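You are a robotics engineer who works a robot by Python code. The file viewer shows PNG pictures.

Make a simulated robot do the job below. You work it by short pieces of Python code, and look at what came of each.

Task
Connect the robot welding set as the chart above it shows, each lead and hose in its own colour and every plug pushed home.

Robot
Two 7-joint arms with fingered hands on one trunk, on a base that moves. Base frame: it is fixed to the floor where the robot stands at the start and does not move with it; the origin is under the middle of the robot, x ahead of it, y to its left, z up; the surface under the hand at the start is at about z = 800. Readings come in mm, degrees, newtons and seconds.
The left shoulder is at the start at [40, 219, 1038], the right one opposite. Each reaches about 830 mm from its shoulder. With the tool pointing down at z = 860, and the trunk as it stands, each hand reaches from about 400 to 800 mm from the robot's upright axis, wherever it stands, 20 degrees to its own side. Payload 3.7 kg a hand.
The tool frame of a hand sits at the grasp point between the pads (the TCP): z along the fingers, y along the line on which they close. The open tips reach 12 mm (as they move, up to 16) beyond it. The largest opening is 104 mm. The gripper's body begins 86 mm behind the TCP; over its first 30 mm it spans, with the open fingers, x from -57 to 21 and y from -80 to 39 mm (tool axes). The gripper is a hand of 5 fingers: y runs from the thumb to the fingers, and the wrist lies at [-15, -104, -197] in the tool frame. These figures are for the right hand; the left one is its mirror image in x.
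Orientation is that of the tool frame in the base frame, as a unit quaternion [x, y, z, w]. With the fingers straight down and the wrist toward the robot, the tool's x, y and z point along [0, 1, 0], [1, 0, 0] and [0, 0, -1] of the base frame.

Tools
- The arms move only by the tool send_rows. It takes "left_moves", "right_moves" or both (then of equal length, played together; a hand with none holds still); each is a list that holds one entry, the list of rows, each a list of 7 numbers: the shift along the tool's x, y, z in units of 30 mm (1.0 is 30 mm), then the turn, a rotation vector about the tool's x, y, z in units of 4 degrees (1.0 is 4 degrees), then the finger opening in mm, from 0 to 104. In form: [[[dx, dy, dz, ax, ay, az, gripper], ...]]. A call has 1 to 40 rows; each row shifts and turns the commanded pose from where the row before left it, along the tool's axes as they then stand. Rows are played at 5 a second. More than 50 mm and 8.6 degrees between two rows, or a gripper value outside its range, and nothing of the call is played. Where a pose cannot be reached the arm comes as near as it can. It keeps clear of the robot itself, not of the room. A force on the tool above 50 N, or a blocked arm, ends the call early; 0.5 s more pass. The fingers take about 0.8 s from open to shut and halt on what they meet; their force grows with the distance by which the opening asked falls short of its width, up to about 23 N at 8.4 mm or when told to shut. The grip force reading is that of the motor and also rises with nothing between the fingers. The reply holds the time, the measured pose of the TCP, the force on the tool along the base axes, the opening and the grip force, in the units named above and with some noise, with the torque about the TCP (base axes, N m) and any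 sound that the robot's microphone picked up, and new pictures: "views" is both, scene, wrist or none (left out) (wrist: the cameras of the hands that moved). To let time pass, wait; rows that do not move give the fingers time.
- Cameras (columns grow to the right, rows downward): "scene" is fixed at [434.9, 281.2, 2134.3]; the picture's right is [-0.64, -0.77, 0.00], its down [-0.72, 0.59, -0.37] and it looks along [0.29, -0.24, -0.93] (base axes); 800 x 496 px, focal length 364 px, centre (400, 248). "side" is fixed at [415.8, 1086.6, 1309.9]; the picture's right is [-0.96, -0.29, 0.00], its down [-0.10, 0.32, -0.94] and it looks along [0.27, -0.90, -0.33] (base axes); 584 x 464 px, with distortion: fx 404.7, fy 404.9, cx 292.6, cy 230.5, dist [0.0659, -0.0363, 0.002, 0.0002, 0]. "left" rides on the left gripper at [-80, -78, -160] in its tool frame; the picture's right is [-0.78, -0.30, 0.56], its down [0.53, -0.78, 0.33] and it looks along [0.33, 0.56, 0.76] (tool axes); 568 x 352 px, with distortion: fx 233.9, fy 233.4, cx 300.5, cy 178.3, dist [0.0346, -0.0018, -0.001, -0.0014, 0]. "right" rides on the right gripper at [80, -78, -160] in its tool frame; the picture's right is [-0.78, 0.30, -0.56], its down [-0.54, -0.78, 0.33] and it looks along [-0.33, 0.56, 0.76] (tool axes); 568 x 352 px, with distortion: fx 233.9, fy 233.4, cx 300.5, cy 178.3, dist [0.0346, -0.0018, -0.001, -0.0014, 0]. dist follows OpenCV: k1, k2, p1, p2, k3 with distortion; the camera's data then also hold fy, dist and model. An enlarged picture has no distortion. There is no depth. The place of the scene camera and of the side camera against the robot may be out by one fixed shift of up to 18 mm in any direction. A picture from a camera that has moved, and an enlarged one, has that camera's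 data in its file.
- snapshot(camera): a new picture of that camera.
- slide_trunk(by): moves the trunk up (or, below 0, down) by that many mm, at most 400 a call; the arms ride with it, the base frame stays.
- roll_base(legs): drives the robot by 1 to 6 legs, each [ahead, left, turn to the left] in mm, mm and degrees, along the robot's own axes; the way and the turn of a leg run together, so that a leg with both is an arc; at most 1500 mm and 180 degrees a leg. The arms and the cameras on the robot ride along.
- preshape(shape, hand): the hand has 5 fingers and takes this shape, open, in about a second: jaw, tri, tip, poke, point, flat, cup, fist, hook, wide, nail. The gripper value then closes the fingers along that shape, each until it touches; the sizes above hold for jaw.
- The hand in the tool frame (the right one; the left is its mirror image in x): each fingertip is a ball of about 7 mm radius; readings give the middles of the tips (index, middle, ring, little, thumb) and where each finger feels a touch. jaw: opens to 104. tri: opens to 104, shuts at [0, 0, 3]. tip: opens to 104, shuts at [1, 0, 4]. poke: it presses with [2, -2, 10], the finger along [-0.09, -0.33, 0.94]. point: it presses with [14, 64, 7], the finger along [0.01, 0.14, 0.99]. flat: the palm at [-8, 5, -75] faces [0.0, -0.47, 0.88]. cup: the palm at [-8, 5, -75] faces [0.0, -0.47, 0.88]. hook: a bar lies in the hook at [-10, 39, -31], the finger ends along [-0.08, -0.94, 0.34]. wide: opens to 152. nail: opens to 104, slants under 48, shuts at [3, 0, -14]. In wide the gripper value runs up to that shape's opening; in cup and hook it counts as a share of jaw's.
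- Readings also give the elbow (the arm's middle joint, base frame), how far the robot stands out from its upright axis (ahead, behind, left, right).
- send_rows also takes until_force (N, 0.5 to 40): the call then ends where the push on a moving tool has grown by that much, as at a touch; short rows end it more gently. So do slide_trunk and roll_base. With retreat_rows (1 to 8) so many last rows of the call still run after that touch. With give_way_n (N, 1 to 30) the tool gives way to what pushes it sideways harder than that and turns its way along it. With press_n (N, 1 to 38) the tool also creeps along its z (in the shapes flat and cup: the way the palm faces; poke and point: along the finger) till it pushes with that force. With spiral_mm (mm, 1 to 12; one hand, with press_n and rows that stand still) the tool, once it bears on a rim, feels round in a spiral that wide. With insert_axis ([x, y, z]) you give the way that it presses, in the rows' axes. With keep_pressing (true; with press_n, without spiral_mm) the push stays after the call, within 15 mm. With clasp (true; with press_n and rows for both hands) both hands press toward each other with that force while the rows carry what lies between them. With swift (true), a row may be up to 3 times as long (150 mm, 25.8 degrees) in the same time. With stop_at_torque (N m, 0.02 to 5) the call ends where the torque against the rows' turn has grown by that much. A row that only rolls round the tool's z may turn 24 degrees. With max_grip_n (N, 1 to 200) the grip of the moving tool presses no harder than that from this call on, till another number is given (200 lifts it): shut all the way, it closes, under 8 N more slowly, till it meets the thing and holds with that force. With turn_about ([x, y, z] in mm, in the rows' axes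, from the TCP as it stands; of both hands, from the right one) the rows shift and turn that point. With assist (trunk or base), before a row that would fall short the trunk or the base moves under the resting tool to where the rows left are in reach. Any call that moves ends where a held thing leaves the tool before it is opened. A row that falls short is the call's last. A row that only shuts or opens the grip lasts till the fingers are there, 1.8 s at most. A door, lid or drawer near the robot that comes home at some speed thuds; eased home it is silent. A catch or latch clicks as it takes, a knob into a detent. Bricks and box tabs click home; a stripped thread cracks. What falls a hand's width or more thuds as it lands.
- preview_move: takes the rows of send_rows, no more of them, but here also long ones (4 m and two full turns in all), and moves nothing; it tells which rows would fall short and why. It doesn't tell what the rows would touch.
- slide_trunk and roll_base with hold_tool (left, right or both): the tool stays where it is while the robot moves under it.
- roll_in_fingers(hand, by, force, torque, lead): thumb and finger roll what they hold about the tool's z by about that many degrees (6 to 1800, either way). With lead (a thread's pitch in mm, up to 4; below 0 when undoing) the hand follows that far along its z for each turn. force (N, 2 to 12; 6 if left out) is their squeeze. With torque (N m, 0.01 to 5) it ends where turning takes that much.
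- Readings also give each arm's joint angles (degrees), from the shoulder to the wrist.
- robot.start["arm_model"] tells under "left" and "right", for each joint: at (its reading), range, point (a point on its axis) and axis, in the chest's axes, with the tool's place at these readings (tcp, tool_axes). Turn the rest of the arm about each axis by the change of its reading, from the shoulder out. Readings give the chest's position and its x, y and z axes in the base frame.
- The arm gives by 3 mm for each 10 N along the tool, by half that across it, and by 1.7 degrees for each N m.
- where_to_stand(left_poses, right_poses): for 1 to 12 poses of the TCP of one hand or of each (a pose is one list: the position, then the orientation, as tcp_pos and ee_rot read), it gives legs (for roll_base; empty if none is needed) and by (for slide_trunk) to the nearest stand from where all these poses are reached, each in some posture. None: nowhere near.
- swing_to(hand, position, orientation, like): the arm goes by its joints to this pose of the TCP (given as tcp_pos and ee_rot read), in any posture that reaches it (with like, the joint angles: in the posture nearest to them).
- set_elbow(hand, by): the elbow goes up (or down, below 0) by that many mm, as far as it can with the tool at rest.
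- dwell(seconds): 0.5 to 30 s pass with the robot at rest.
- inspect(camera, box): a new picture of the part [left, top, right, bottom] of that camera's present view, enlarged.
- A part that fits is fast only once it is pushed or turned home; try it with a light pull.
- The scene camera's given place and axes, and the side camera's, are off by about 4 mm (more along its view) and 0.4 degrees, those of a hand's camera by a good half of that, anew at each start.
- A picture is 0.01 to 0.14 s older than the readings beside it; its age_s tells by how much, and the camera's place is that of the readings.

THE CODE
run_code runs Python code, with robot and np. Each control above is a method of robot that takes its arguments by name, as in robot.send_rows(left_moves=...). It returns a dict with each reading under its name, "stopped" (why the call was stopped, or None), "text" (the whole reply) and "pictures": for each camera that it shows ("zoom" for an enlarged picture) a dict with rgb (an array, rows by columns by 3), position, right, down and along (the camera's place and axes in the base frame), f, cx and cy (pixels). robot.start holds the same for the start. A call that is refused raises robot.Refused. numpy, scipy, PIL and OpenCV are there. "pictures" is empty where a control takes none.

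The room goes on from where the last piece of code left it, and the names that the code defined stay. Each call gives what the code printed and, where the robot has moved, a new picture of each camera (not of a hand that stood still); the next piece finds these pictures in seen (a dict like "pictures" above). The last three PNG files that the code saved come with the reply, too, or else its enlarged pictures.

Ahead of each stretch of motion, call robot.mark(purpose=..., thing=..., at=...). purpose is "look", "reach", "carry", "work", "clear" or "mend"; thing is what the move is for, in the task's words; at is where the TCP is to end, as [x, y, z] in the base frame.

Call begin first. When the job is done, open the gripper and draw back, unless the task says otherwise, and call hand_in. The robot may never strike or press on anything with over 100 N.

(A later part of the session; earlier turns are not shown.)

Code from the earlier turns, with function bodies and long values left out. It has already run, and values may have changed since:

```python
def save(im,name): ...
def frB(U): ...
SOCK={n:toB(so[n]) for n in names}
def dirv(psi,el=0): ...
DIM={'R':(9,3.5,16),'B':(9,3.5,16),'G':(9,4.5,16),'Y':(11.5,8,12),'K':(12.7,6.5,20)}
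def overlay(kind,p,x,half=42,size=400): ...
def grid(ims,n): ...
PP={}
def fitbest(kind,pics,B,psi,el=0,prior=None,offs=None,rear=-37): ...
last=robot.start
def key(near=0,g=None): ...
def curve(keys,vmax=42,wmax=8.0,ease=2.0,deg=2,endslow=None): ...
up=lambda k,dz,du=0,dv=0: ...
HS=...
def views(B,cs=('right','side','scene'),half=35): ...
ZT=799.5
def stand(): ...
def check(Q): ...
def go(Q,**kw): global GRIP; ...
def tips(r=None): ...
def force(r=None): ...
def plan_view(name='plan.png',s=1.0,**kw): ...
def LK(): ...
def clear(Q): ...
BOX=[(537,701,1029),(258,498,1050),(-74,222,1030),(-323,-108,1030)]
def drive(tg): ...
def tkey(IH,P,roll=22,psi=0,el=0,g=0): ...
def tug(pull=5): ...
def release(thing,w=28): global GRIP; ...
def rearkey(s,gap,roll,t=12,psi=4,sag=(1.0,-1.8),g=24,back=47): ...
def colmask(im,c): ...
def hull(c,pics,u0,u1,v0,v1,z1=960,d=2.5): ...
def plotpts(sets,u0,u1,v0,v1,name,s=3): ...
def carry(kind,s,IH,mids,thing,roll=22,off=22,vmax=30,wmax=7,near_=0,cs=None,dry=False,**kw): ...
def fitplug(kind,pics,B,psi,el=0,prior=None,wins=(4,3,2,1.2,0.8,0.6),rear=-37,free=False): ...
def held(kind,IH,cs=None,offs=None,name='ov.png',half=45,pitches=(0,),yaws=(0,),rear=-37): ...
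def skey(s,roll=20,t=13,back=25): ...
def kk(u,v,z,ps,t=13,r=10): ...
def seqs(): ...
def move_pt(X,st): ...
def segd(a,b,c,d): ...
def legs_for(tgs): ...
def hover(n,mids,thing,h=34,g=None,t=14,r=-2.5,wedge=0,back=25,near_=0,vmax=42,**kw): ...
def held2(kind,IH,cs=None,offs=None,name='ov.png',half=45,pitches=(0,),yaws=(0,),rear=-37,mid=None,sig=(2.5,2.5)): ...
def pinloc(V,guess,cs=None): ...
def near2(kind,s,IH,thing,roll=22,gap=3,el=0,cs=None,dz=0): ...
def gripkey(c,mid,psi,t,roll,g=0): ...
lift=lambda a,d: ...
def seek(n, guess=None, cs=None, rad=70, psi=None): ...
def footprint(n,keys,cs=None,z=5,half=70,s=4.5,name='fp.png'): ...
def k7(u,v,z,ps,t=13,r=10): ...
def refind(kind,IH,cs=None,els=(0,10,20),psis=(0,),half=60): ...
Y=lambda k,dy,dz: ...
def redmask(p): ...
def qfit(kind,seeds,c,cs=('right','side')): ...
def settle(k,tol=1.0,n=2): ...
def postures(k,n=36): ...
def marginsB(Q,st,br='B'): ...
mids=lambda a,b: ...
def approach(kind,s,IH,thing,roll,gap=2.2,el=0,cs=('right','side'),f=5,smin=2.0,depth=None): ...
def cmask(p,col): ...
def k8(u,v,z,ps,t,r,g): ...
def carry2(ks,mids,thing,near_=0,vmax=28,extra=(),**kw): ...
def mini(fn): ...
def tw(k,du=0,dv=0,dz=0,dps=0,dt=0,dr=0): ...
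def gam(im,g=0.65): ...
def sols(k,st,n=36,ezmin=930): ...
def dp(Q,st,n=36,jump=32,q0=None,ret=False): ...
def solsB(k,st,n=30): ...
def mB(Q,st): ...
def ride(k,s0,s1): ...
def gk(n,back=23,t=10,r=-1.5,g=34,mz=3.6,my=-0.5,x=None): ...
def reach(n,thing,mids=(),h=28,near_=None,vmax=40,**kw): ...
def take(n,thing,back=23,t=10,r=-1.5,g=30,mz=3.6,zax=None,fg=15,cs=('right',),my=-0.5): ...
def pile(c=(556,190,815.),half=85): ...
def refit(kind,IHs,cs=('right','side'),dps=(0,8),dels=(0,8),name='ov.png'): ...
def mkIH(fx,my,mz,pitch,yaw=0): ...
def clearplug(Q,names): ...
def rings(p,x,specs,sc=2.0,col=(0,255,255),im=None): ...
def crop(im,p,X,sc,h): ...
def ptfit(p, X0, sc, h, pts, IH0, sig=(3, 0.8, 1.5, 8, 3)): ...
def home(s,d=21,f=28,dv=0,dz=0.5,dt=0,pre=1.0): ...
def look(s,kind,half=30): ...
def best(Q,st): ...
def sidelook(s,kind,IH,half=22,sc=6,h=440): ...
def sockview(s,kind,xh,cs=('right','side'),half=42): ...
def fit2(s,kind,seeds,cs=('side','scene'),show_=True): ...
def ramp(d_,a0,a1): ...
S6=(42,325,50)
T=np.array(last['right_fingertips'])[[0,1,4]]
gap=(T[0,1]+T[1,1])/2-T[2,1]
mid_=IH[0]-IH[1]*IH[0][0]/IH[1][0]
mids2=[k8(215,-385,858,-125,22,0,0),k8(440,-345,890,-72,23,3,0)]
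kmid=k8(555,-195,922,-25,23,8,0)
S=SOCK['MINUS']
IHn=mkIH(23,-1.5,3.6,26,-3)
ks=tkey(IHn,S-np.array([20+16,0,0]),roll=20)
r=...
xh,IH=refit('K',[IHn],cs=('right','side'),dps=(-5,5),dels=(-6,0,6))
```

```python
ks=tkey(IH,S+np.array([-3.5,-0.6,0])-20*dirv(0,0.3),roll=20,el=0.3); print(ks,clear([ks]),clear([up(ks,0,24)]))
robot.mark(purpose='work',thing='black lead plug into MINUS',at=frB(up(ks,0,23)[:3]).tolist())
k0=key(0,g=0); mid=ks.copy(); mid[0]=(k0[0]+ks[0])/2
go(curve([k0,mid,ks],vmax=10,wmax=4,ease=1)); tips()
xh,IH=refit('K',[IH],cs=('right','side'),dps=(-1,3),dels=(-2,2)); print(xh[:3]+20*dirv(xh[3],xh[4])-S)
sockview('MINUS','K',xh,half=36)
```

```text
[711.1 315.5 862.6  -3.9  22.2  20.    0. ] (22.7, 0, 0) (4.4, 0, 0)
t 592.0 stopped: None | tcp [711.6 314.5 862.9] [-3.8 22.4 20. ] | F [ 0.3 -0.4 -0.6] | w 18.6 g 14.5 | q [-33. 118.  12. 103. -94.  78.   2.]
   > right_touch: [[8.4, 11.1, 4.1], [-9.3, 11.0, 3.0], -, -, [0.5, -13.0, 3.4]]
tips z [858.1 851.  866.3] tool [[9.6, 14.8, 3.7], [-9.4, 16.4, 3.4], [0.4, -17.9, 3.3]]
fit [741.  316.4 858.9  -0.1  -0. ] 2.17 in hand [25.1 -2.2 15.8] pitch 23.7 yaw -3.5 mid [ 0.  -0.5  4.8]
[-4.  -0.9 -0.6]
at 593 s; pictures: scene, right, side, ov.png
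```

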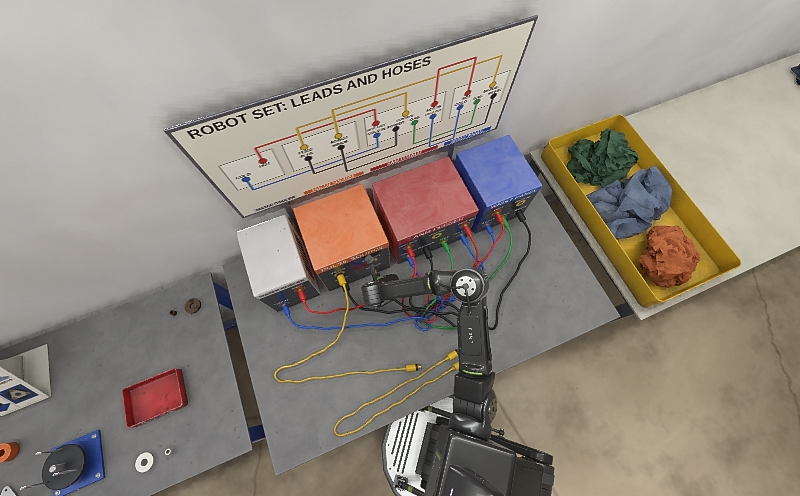

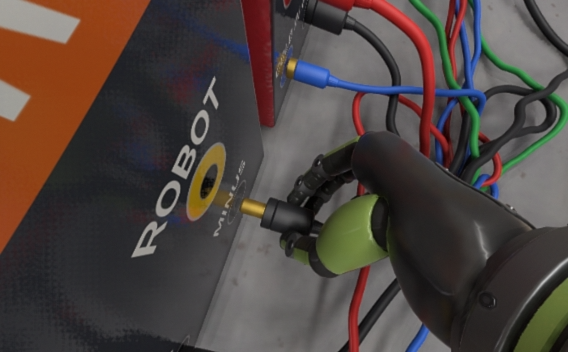

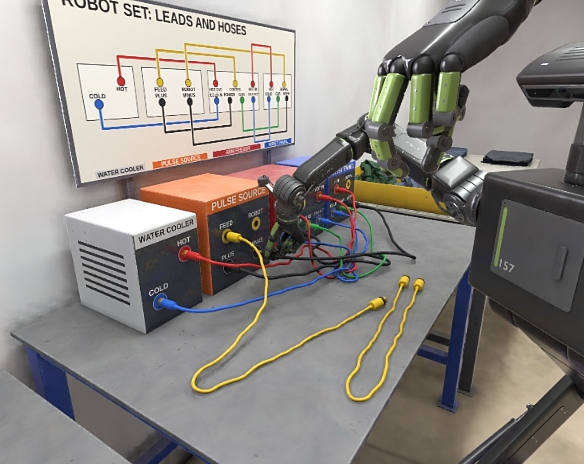

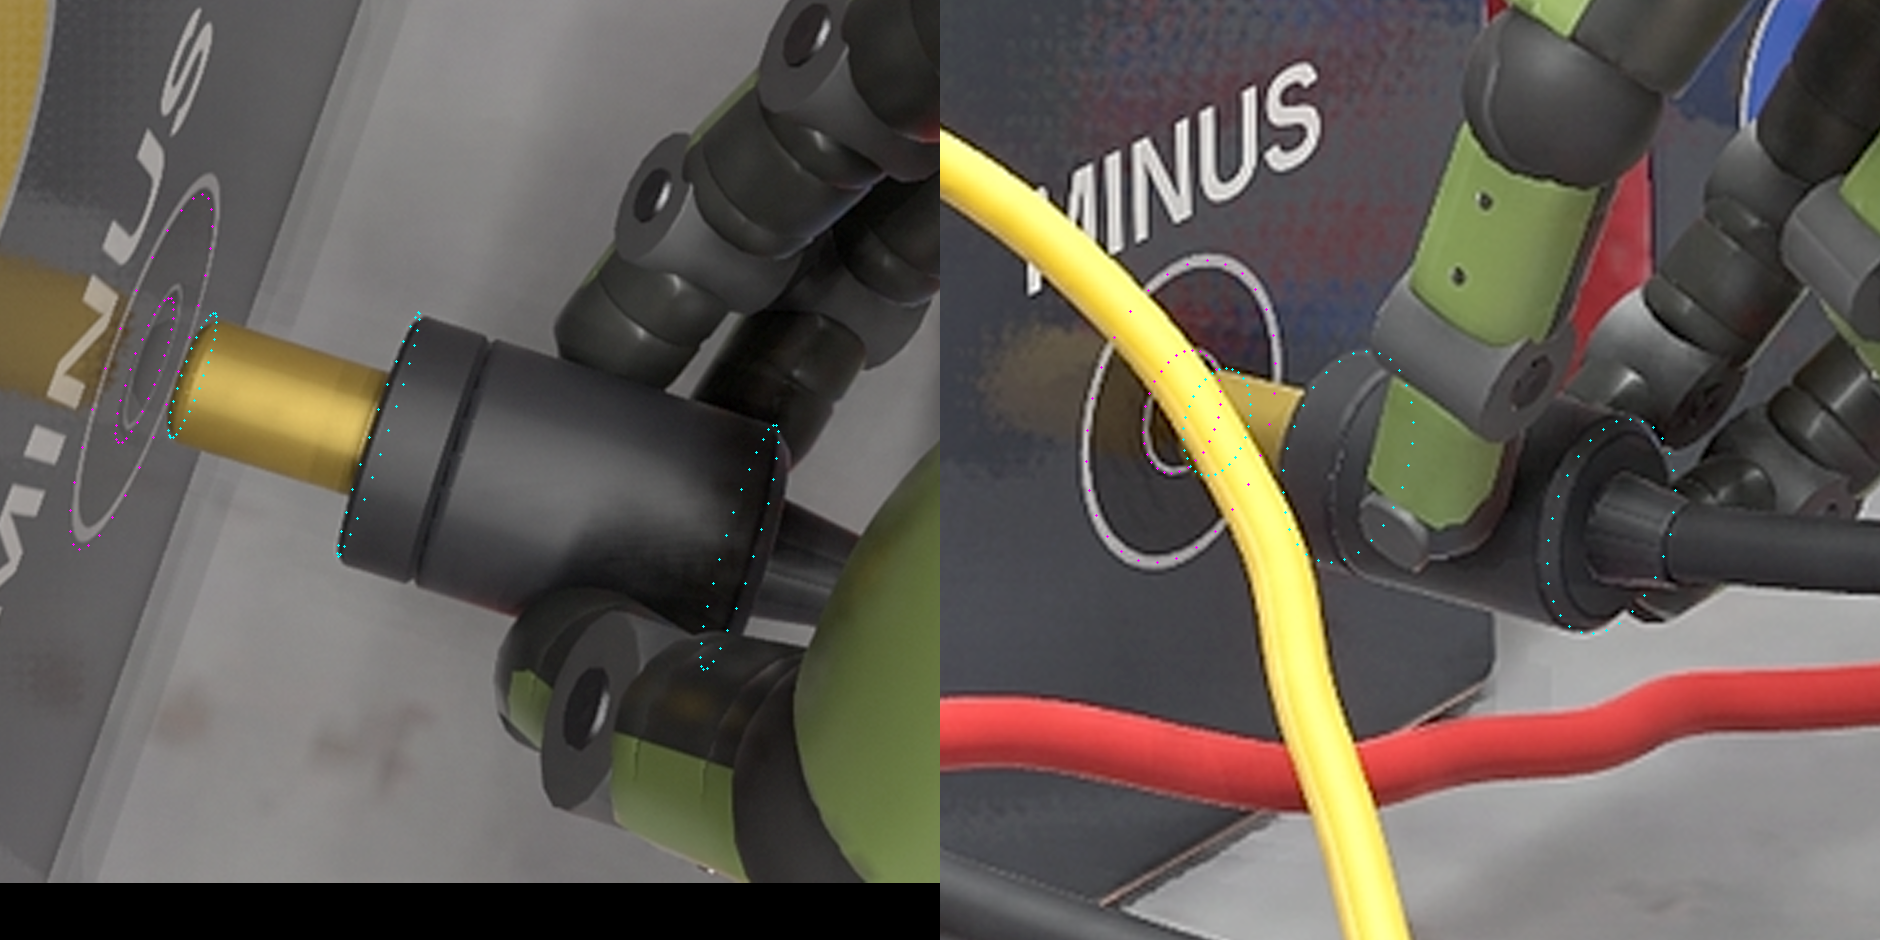

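```python
a=tw(key(0,g=0),0,-0.8,0.2)
go([a]+[tw(a,d_) for d_ in np.arange(1.5,20,2.)],until_force=6); tips()
xh,IH2=refit('K',[IH,(IH[0]-2*IH[1],IH[1])],cs=('right','side'),dps=(0,3),dels=(0,)); print(xh[:3]+20*dirv(xh[3],xh[4])-S)
sockview('MINUS','K',xh,half=36)
```

```text
t 595.2 stopped: stopped in row 11 (right hand): the force on the tool changed by as much as was asked; the commanded pose now lies on the row's line, as far along as the tool got | tcp [724.7 313.8 864.1] [-3.8 22.4 20. ] | F [ 0.8 -0.2 -1.1] | w 18.5 g 14.9 | q [-34. 118.  13. 100. -93.  77.  -0.]
   > right_touch: [[7.7, 11.2, 3.8], [-10.5, 11.5, 3.1], -, -, [1.1, -12.5, 3.1]]
tips z [858.3 850.9 867.3] tool [[7.4, 14.8, 3.9], [-9.9, 16.8, 4.5], [-0.5, -17.8, 3.1]]
fit [754.5 316.5 859.5   0.3  -0.7] 2.22 in hand [25.1 -2.8 16.7] pitch 24.5 yaw -3.7 mid [ 0.  -1.1  5.3]
[ 9.5 -0.7 -0.2]
at 595 s; pictures: scene, right, side, ov.png
```

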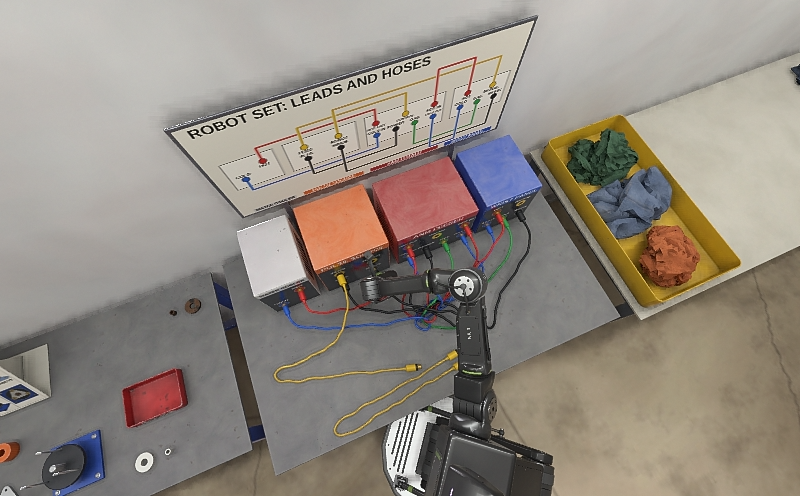

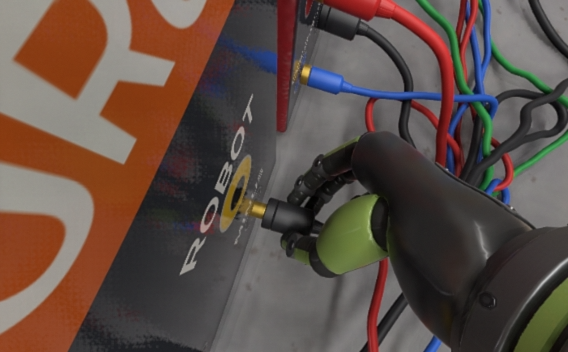

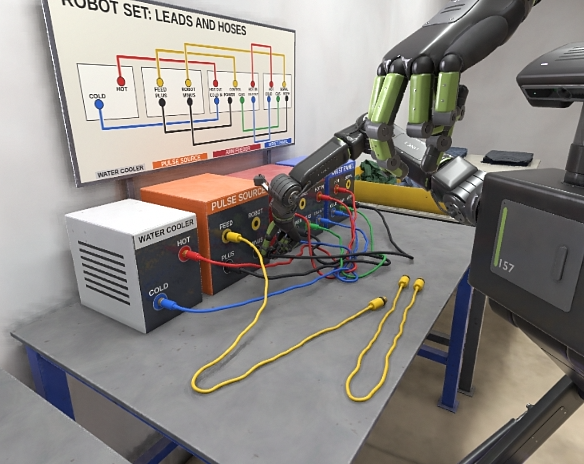

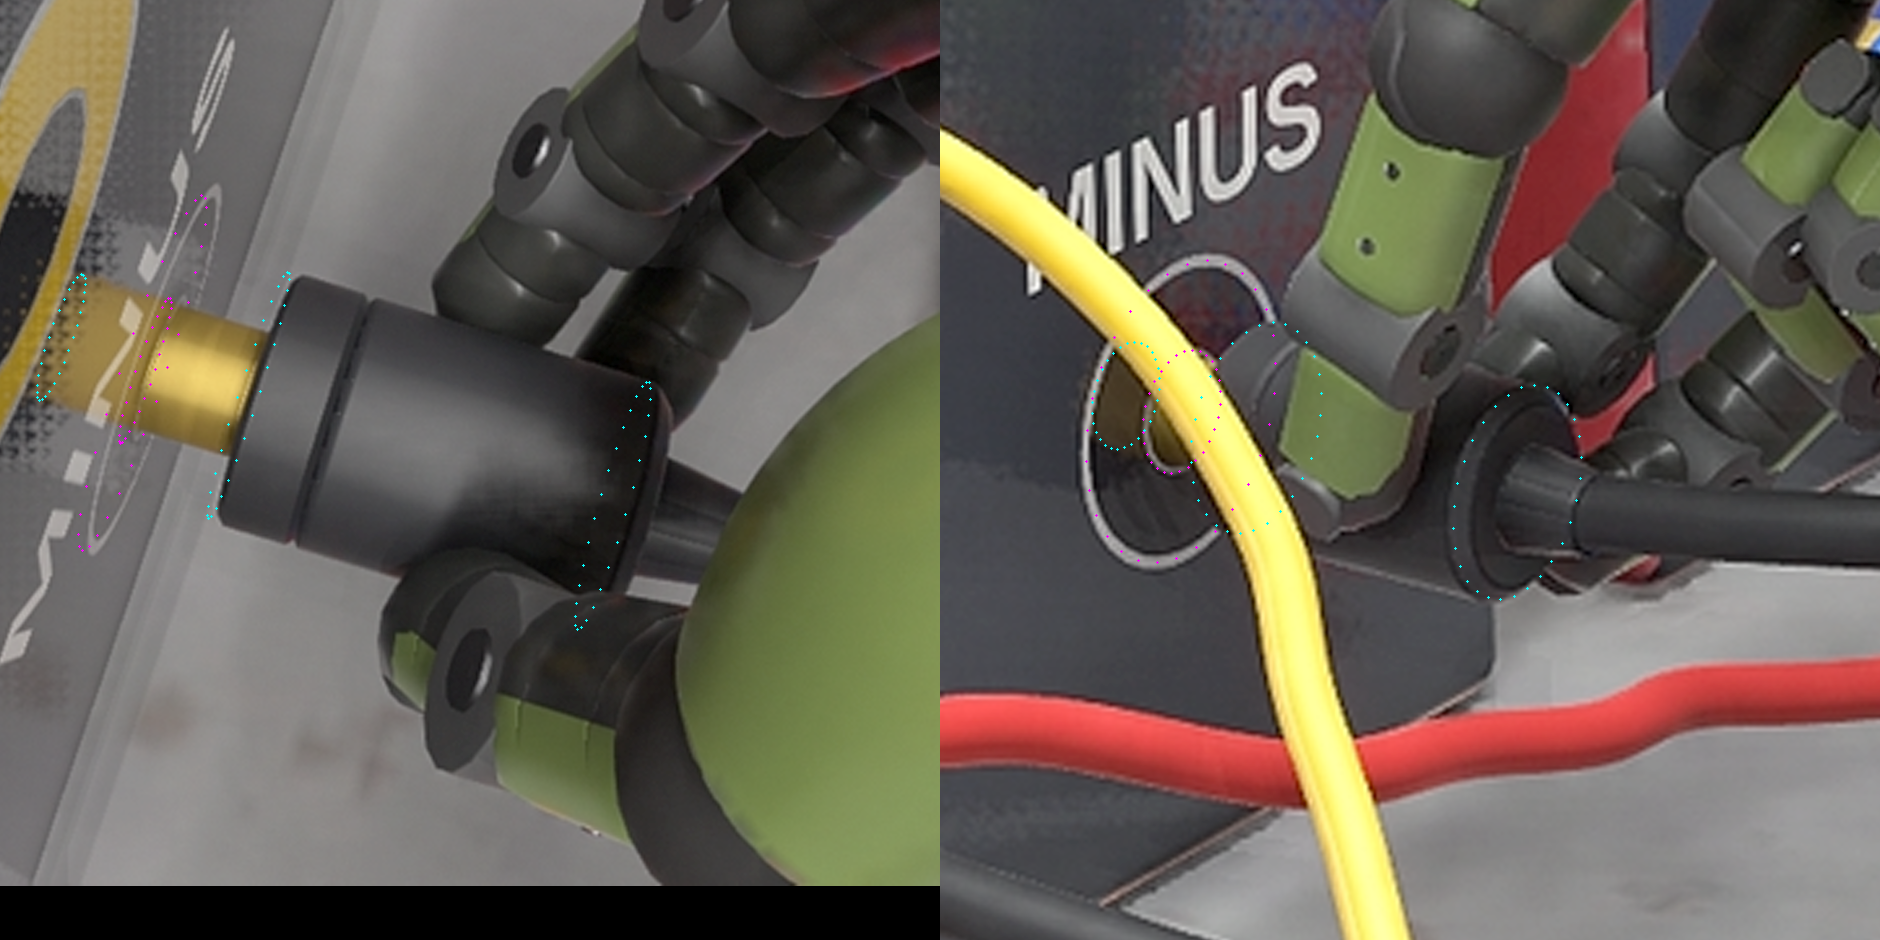

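```python
robot.mark(purpose='work',thing='black plug into MINUS',at=frB(up(key(0,g=0),0,11)[:3]).tolist())
r=home('MINUS',d=24,f=28,dv=1.8,dz=0.5,dt=1.5,pre=1.0)
print(r['text'])
```

```text
t 596.0 stopped: None | tcp [723.6 314.2 864.1] [-3.9 22.4 19.9] | F [ 0.3 -0.8 -1. ] | w 16.1 g 23.1 | q [-34. 118.  13. 100. -93.  77.  -0.]
   > right_touch: [[9.5, 11.0, 4.0], [-7.4, 11.0, 4.0], -, -, [0.9, -13.1, 2.9]]
t 598.1 stopped: None | tcp [740.8 315.2 865.1] [-4.2 23.1 19.9] | F [-17.9  -3.2   0.2] | w 16.2 g 22.7 | q [-37. 120.  14.  95. -92.  76.  -2.]
   > right_touch: [[8.0, 11.1, 3.9], [-10.2, 12.4, 4.1], -, -, [-5.0, -11.5, 1.9]]
   > heard: snap
tips z [860.  851.6 866.9] tool [[9.2, 15.4, 3.8], [-10.5, 16.1, 4.8], [-5.1, -16.4, 2.2]]
time: 598.1
left_tcp_pos: [414.8, 692.7, 1235.7]
left_ee_rot: [0.388, 0.922, -0.001, 0.002]
left_contact_force: [0.6, -0.7, -0.3]
left_ft_torque: [-0.02, 0.02, -0.02]
left_gripper_width: 26.3
left_grasp_force: 0.1
left_shape: tri
left_fingertips: [[-8.1, 20.5, 4.3], [7.6, 20.7, 3.5], [25.5, -7.1, -55.1], [36.0, -9.7, -61.8], [0.4, -20.9, 2.8]]
left_joint angles: [140.4, 33.2, -91.7, 84.7, 97.3, -101.5, 59.8]
left_elbow: [101.3, 739.0, 1289.4]
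right_tcp_pos: [799.5, 94.2, 865.1]
right_ee_rot: [0.943, -0.206, 0.224, -0.131]
right_contact_force: [-18.1, 2.0, 0.2]
right_ft_torque: [0.06, 0.07, -0.12]
right_gripper_width: 16.2
right_grasp_force: 22.7
right_shape: tri
right_fingertips: [[9.2, 15.4, 3.8], [-10.5, 16.1, 4.8], [-25.2, -3.5, -66.7], [-37.3, -5.5, -69.7], [-5.1, -16.4, 2.2]]
right_touch: [[8.0, 11.1, 3.9], [-10.2, 12.4, 4.1], -, -, [-5.0, -11.5, 1.9]]
right_joint angles: [-37.4, 119.5, 14.2, 95.0, -91.8, 75.6, -2.2]
right_elbow: [536.0, -17.7, 1188.4]
right joints allow a turn about the tool's z of: [210.0, -80.0]
trunk travel left (down, up): [-311.0, 160.0]
robot x, y, heading: [130.9, 303.7, 34.1]
stands out: [511.0, 395.0, 444.0, 585.0]
chest position: [129.4, 302.6, 1073.5]
chest axes: [[0.8276, 0.5613, 0.0012], [-0.5613, 0.8276, -0.0007], [-0.0013, -0.0001, 1.0]]
heard: snap
at 598 s; pictures: scene, right, left, side
```

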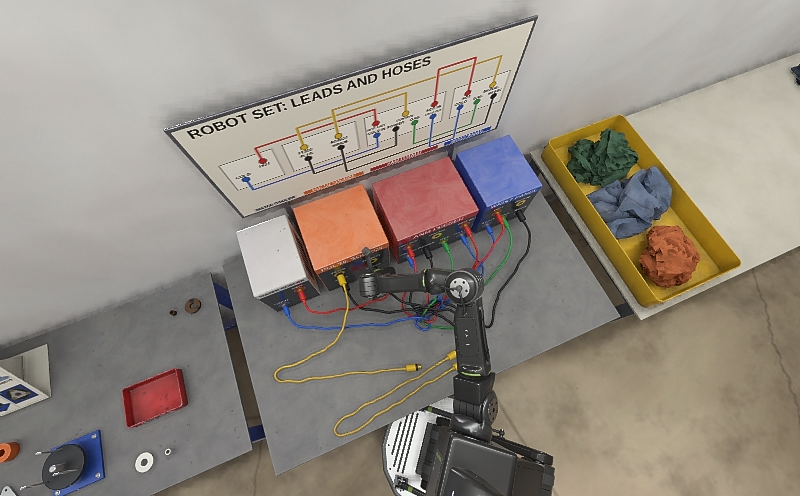

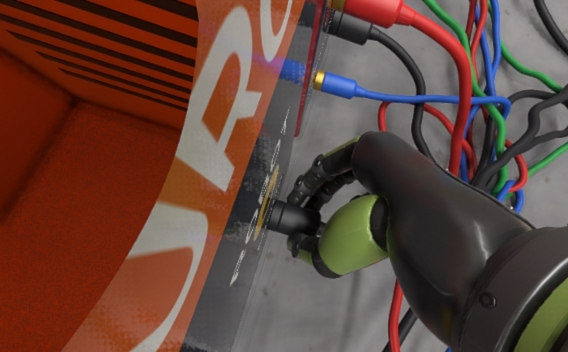

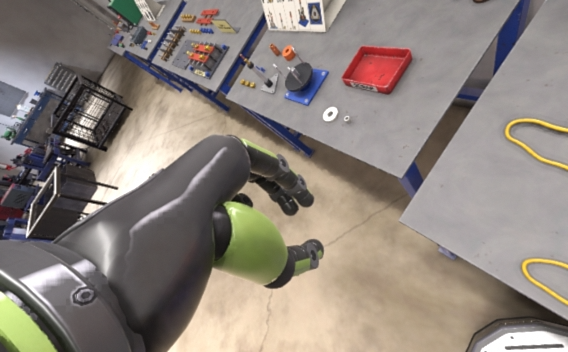

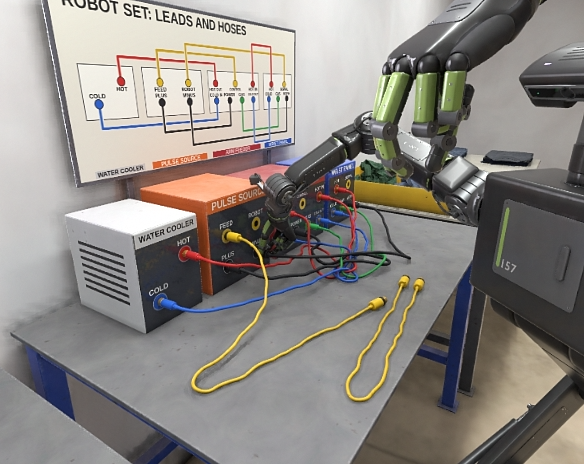

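```python
robot.mark(purpose='work',thing='black plug in MINUS, light pull',at=frB(up(key(0,g=0),0,-14)[:3]).tolist())
r=tug(5); tips(); print(force())
```

```text
t 599.2 stopped: None | tcp [738.6 314.9 865.1] [-4.1 24.2 19.8] | F [ 5.3 -4.3  0.2] | w 15.8 g 23.6 | q [-36. 119.  13.  98. -93.  76.   0.]
   > right_touch: [[9.2, 10.2, 4.3], [-8.8, 11.8, 3.9], -, -, [-1.8, -12.5, 3.2]]
tips z [860.6 853.  868.7] tool [[10.4, 15.3, 3.9], [-9.0, 16.2, 3.7], [-1.9, -17.7, 1.9]]
[ 5.3 -4.3  0.2]
at 599 s; pictures: scene, left, side
```

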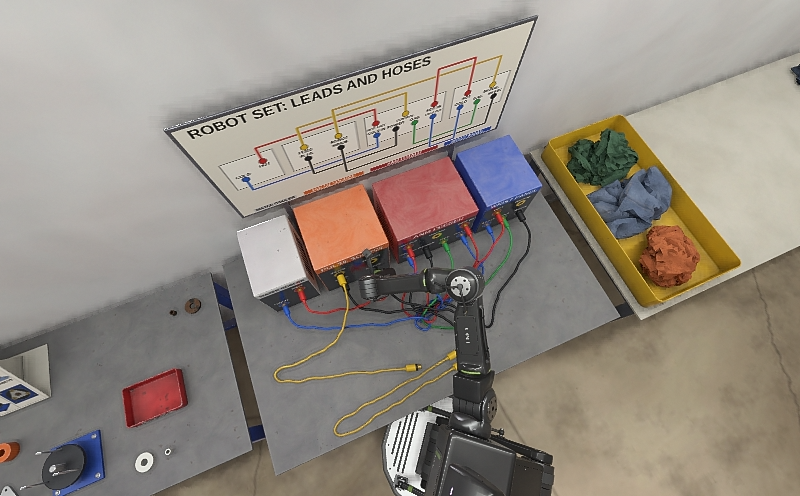

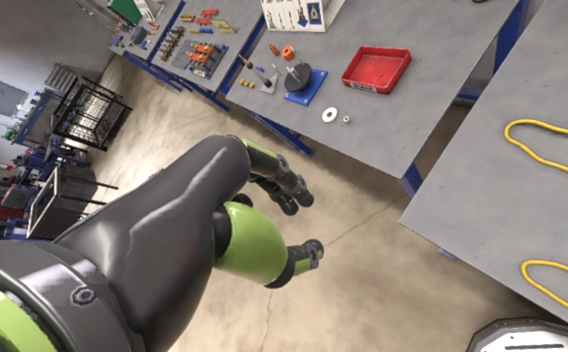

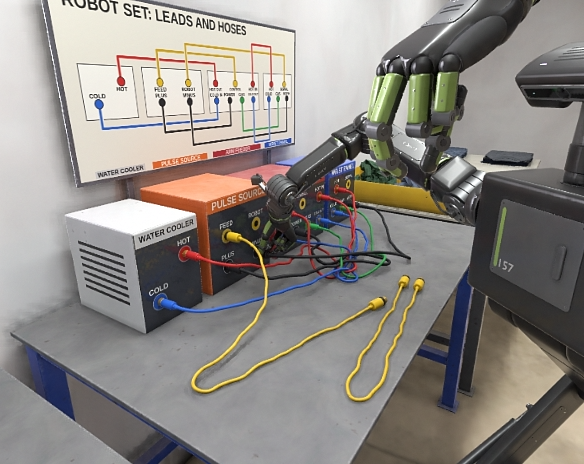

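```python
print({k:v for k,v in PP.items() if k[0]=='Y'})
x=seek('YA2',cs=('side','scene'))
print(stand())
for st in [stand(),(60,400,40,1073),(60,400,45,1073),(30,400,45,1073),(0,400,45,1073),(0,420,40,1073),(-40,420,40,1073),(20,360,40,1073),(-50,326,50,1073),(-50,326,35,1073)]:
    k=gk('YA2',back=25,t=14,g=29,my=2)
    kc=np.array([725,72,950,0,16,18,0.])
    print(np.round(st),mB([k,up(k,60),up(k,150),kc,up(kc,0,-40)],st))
print(k, HS, BOX)
```

```text
{'YA1': array([444.2, 325.8, 810.7, -97. ,  -1.1]), 'YA2': array([409., 343., 811., -97.,   0.]), 'YB1': array([382.7, 155. , 810.2, -83.2,  -2.7]), 'YB2': array([344.9, 150.3, 811.1, -83.7,   1.2])}
YA2 (array([ 406.5,  392. ,  805. , -102.6,   -0.3]), (49, 56), 1.34)
(np.float64(44.88284442961081), np.float64(328.77680921243115), np.float64(50.42733097129413), np.float64(1073.8))
[  45.  329.   50. 1074.] [9, 16, 21, 25, 16]
[  60  400   40 1073] [7, 13, 18, 31, 27]
[  60  400   45 1073] [13, 20, 26, 25, 18]
[  30  400   45 1073] [13, 19, 26, 32, 24]
[   0  400   45 1073] [12, 19, 24, 34, 29]
[   0  420   40 1073] [8, 15, 19, 36, 34]
[ -40  420   40 1073] [8, 12, 17, 36, 36]
[  20  360   40 1073] [3, 7, 13, 34, 31]
[ -50  326   50 1073] [7, 12, 16, 35, 33]
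[ -50  326   35 1073] [-1, -1, -1, 20, 30]
[ 414.2  416.8  808.6 -102.6   14.    -1.5   29. ] [((85, -86, -171), 21), ((40, -80, -165), 10), ((-15, -104, -197), 65), ((-15, -70, -153), 40), ((-15, -35, -105), 38), ((10, 25, -70), 14), ((-45, 25, -70), 14), ((12, 36, -40), 10), ((0, -40, -45), 13), ((0, -45, -85), 22)] [(537, 701, 1029), (258, 498, 1050), (-74, 222, 1030), (-323, -108, 1030)]
at 599 s; pictures: ov.png
```

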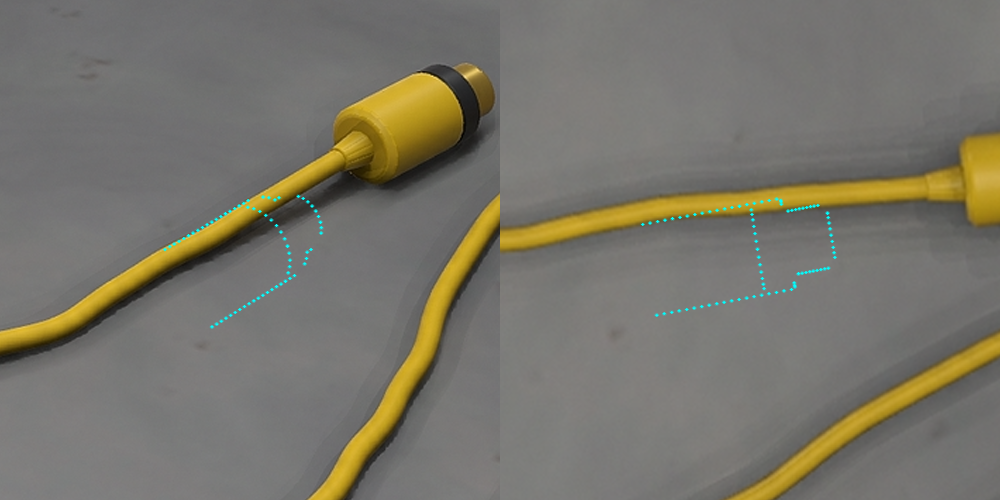

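```python
def fixfit(n,guess,psi,cs=('side','scene')):
    k=n[0]; r_=DIM[k][0]; x=np.array([*guess,ZT+r_,psi,0.]); V=views(x[:3]-10*dirv(psi),cs=cs,half=55); best=None
    for da in (-12,0,12):
      for dp in (0,-10,10):
        b=fitbest(k,list(V.values()),x[:3]+da*dirv(psi),psi+dp,0,prior=lambda y:[(y[2]-ZT-r_)/(0.2 if len(V)==1 else 1),y[4]/(1.5 if len(V)==1 else 3)])
        if best is None or b[2]>best[2]: best=b
    print(n,best); PP[n]=best[0]; return [overlay(k,V[c],best[0],half=60,size=400) for c in V]
ims=fixfit('YA2',(393,305),-103)
save(grid(ims,2),'ov.png')
plan_view('plan.png',1.3,u0=230,v0=-430,v1=830);
```

```text
YA2 (array([ 391.2,  304.8,  810. , -106.1,   -0.2]), (150, 152), 2.94)
at 599 s; pictures: ov.png, plan.png
```

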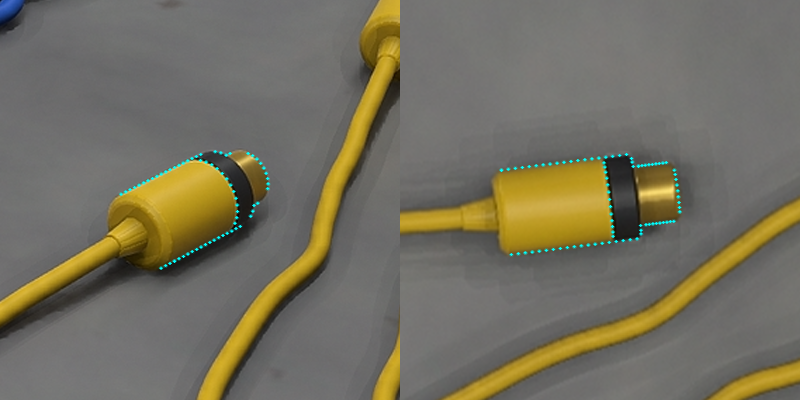

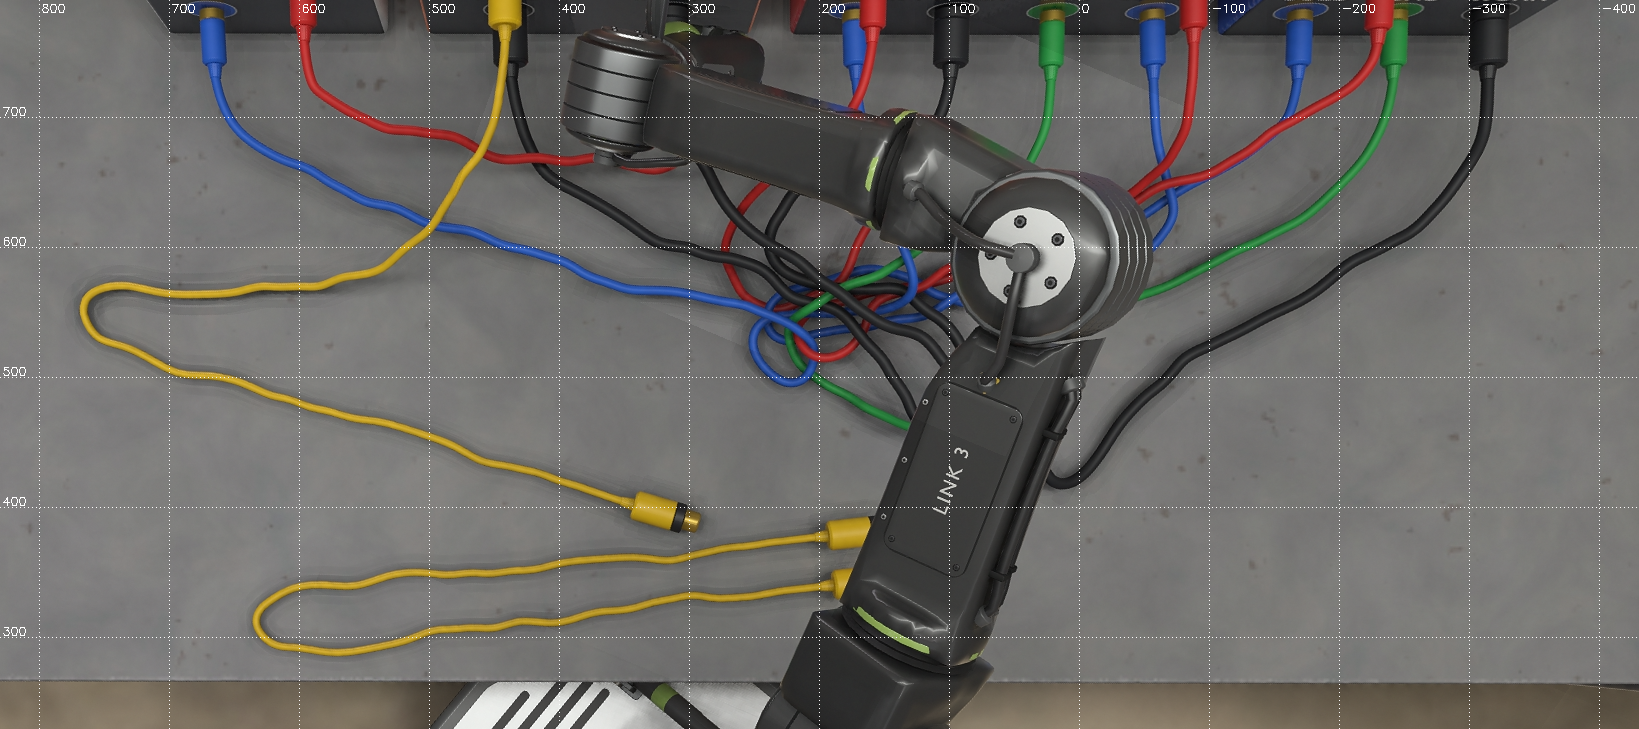

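```python
k=gk('YA2',back=25,t=14,g=29,my=2); print(k)
kc=np.array([735,72,950,0,16,18,0.])
s0=stand()
for st in [s0,s0[:3]+(1120,),s0[:3]+(1170,),(60,400,45,1073),(30,400,45,1073),(0,400,45,1073),(0,420,40,1073),(0,420,40,1130),(-40,420,40,1073),(20,360,40,1073),(-50,326,50,1073)]:
    print(np.round(st),mB([k,up(k,60),up(k,150),kc,up(kc,0,-40)],st))
```

```text
[ 400.4  329.1  813.5 -106.1   14.    -1.5   29. ]
[  45.  329.   50. 1074.] [20, 18, 20, 26, 20]
[  45.  329.   50. 1120.] [23, 20, 19, 29, 22]
[  45.  329.   50. 1170.] [28, 23, 18, 32, 26]
[  60  400   45 1073] [15, 13, 15, 28, 19]
[  30  400   45 1073] [21, 20, 21, 33, 25]
[   0  400   45 1073] [28, 26, 24, 35, 32]
[   0  420   40 1073] [25, 29, 23, 36, 34]
[   0  420   40 1130] [17, 25, 28, 40, 38]
[ -40  420   40 1073] [21, 27, 19, 37, 36]
[  20  360   40 1073] [16, 21, 26, 34, 32]
[ -50  326   50 1073] [21, 29, 23, 35, 34]
at 599 s; pictures: none, as the robot has not moved
```

```python
release('black plug in MINUS',38)
k0=key(0); print(k0)
a=lift(k0,45); a[6]=38
b=np.array([650,315,960,-10,20,12,34.]); c=np.array([500,325,975,-75,15,0,29.])
kk=gk('YA2',back=25,t=14,g=29,my=2)
Q=curve([k0,a,b,c,up(kk,58),up(kk,28)],vmax=40)
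print(check(Q), mB(Q[::2],stand()), clearplug(Q,['FEED','PLUS','HOTOUT']))
print(np.round(Q,0))
```

```text
t 601.9 stopped: None | tcp [739.7 314.9 864.6] [-4.1 24.2 19.7] | F [-0.7 -0.7  0.2] | w 38.3 g 0.0 | q [-36. 119.  13.  97. -93.  76.  -0.]
   > right_mean force: [0.34, -0.25, -0.53]
[739.7 314.9 864.6  -4.1  24.2  19.7  38. ]
18 rows; clear (16.9, 0, 0) margin 9 [28, 25, 18, 11, 9, 12, 18, 26, 19] | every row is in reach
True [30, 24, 18, 12, 11, 12, 18, 26, 19] {'FEED': 73.1, 'PLUS': 96.5, 'HOTOUT': 57.8}
[[ 735.  312.  873.   -4.   24.   20.   38.]
 [ 719.  307.  898.   -5.   24.   19.   38.]
 [ 691.  308.  927.   -7.   22.   16.   36.]
 [ 661.  312.  947.  -11.   21.   13.   35.]
 [ 636.  315.  956.  -19.   20.   11.   34.]
 [ 614.  317.  962.  -26.   19.    9.   33.]
 [ 595.  319.  965.  -34.   18.    8.   32.]
 [ 576.  320.  967.  -42.   18.    6.   32.]
 [ 558.  321.  968.  -50.   17.    5.   31.]
 [ 539.  322.  968.  -58.   16.    3.   30.]
 [ 519.  324.  964.  -66.   16.    2.   30.]
 [ 499.  325.  958.  -73.   15.    1.   29.]
 [ 478.  326.  947.  -81.   15.    0.   29.]
 [ 456.  327.  929.  -89.   15.   -1.   29.]
 [ 434.  328.  906.  -96.   14.   -1.   29.]
 [ 413.  329.  878. -102.   14.   -1.   29.]
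 [ 402.  329.  851. -106.   14.   -1.   29.]
 [ 400.  329.  842. -106.   14.   -2.   29.]]
at 602 s; pictures: scene, right, side
```

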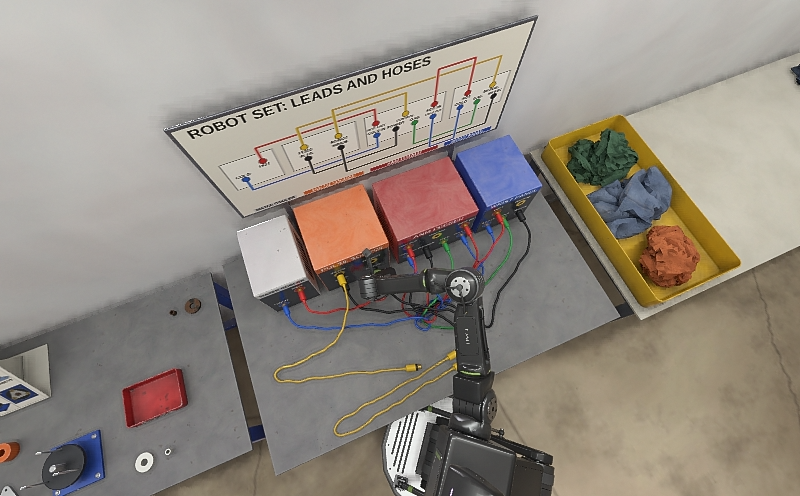

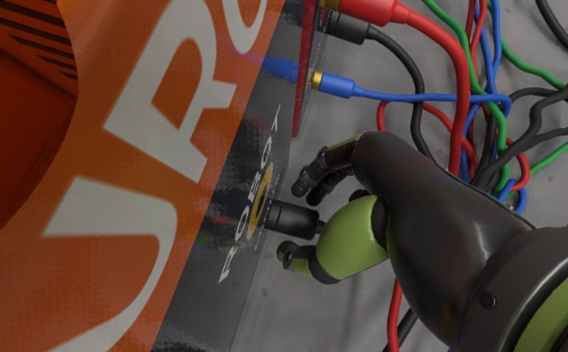

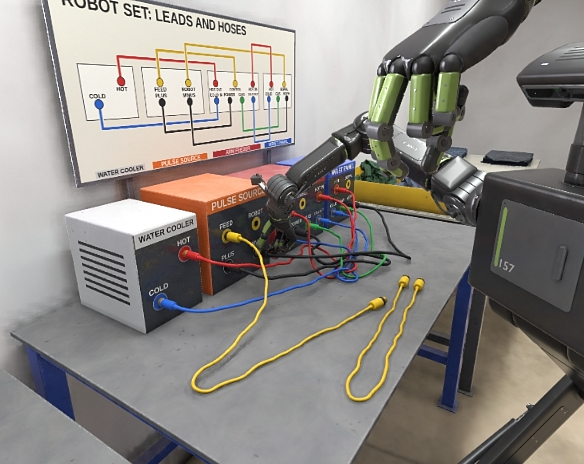

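```python
b=np.array([650,305,960,-22,20,10,34.]); c=np.array([530,325,965,-92,15,0,29.])
Q=curve([k0,a,b,c,up(kk,58),up(kk,28)],vmax=40); print(clear(Q),mB(Q[::2],stand()))
k=reach('YA2','yellow plug of the FEED lead',mids=[a,b,c],near_=0,back=25,t=14,g=29,my=2)
```

```text
(16.2, 0, 0) [30, 24, 17, 12, 11, 12, 17, 25, 22, 19]
20 rows; clear (16.2, 0, 0) margin 11 [28, 24, 17, 11, 12, 13, 17, 25, 22, 19] | every row is in reach
t 606.1 stopped: None | tcp [396.5 329.3 843.5] [-105.6   14.2   -1.7] | F [-0.3 -0.6  0.7] | w 29.7 g 0.1 | q [-30. 123.   4. 125. -32.  61.  84.]
YA2 was [ 391.2  304.8  810.  -106.1   -0.2] now [ 389.4  304.6  810.4 -106.1   -0.1] (80, 81) 2.6
at 606 s; pictures: scene, right, side, ov.png
```

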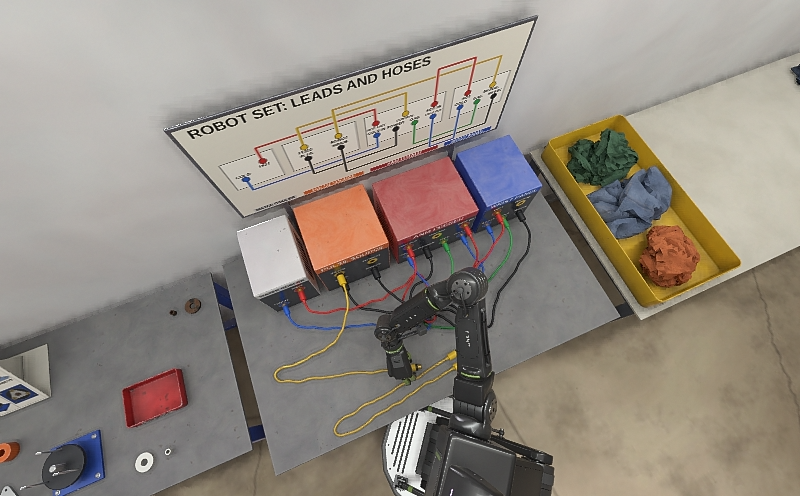

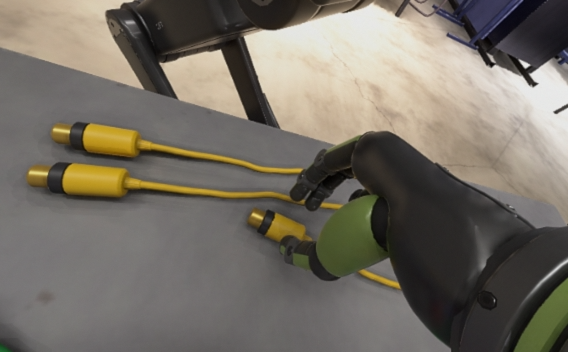

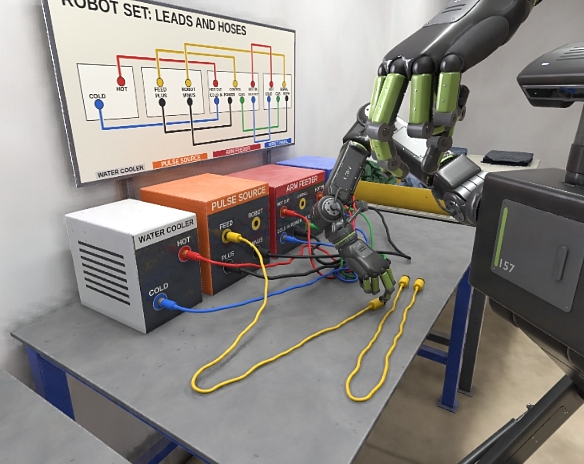

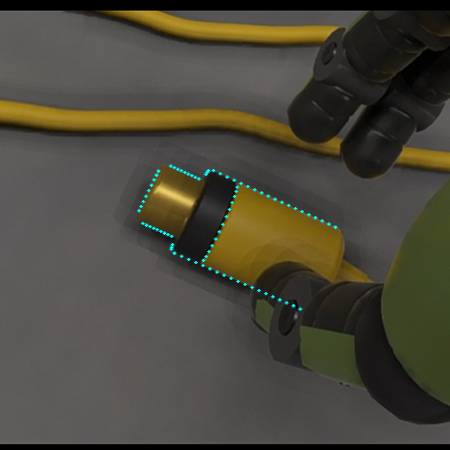

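```python
x=PP['YA2'].copy(); print(x)
k=gk('YA2',back=25,t=14,g=28,my=1.6)
footprint('YA2',[k],cs=('right','side'),z=4)
V=views(x[:3]-10*dirv(x[3]),cs=('right','side'),half=45)
for c in V:
  for dp in (0,4,8):
    print(c,fitbest('Y',[V[c]],x[:3],x[3]+dp,0,prior=lambda y:[(y[2]-811)/0.2,y[4]/0.5]))
```

```text
[ 389.4  304.6  810.4 -106.1   -0.1]
right (array([ 389.3,  304.6,  810.4, -106. ,    0. ]), (79, 81), 2.61)
right (array([ 389.4,  304.6,  810.4, -106. ,   -0. ]), (78, 80), 2.61)
right (array([ 389.4,  304.6,  810.4, -106. ,    0. ]), (79, 81), 2.61)
side (array([ 390.8,  306.1,  810.7, -106.3,    0. ]), (57, 60), 2.42)
side (array([ 390.8,  306.1,  810.7, -106.4,    0.1]), (57, 60), 2.42)
side (array([ 390.8,  306.1,  810.7, -106.5,    0.2]), (57, 60), 2.42)
at 606 s; pictures: fp.png
```

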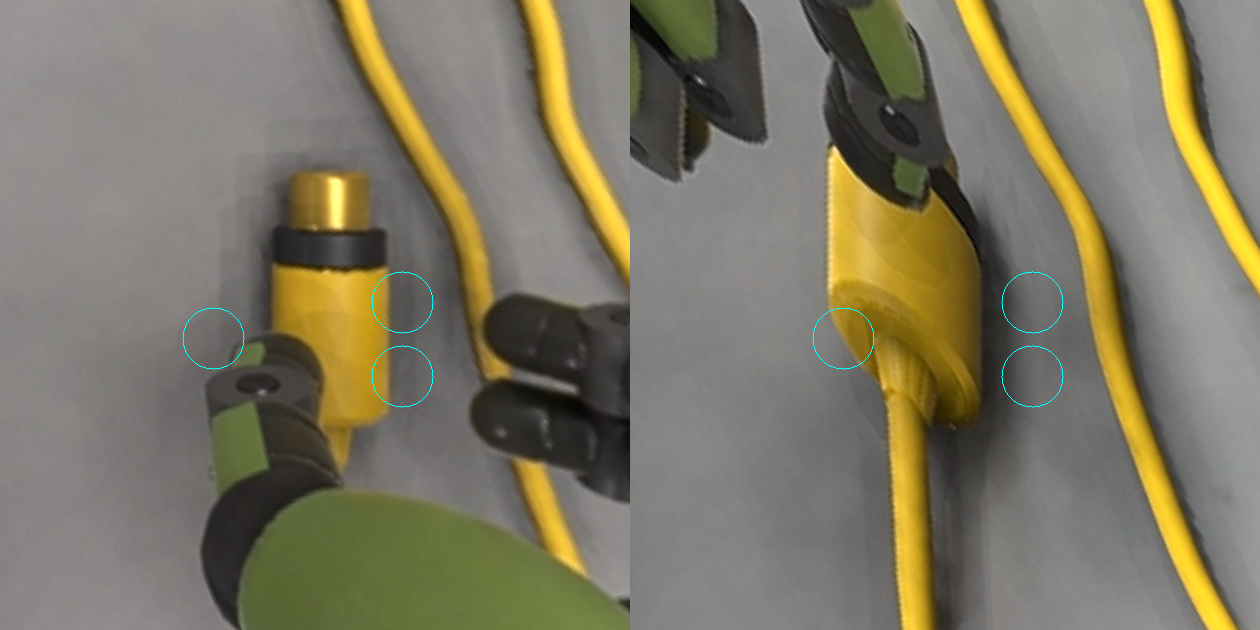

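```python
x,IH=take('YA2','yellow plug of the FEED lead',back=25,t=14,g=28,my=1.6,zax=811,mz=3.6,cs=('right','side'))
```

```text
t 607.2 stopped: None | tcp [396.7 328.6 813.5] [-106.    13.6   -1.7] | F [-0.2 -0.1  0. ] | w 29.6 g 0.0 | q [-37. 122.   6. 124. -35.  57.  82.]
aim [ 398.2  329.   814.4 -106.1   14.    -1.5   28. ] off [1.4 0.4 0.9]
t 608.5 stopped: None | tcp [398.4 329.7 814.2] [-106.2   13.7   -1.6] | F [ 0.4 -0.1 -0.5] | w 18.2 g 15.4 | q [-37. 122.   5. 124. -35.  57.  82.]
   > right_mean force: [0.3, 0.09, 0.29]
   > right_touch: [[8.8, 11.1, 2.9], [-7.5, 10.5, 4.1], -, -, [0.3, -10.4, 3.7]]
tips z [812.9 809.6 812. ] tool [[8.9, 15.5, 3.9], [-7.6, 16.3, 3.4], [-0.1, -15.1, 1.8]]
held [ 390.5  303.7  809.4 -105.1   -0.3] (107, 114) 2.0 hand off [-0.2 -0.  -0.1] in hand [25.3  0.1 11.1] pitch 13.9 yaw -1.1 mid [0.  0.7 4.8]
at 608 s; pictures: scene, right, side, ov.png
```

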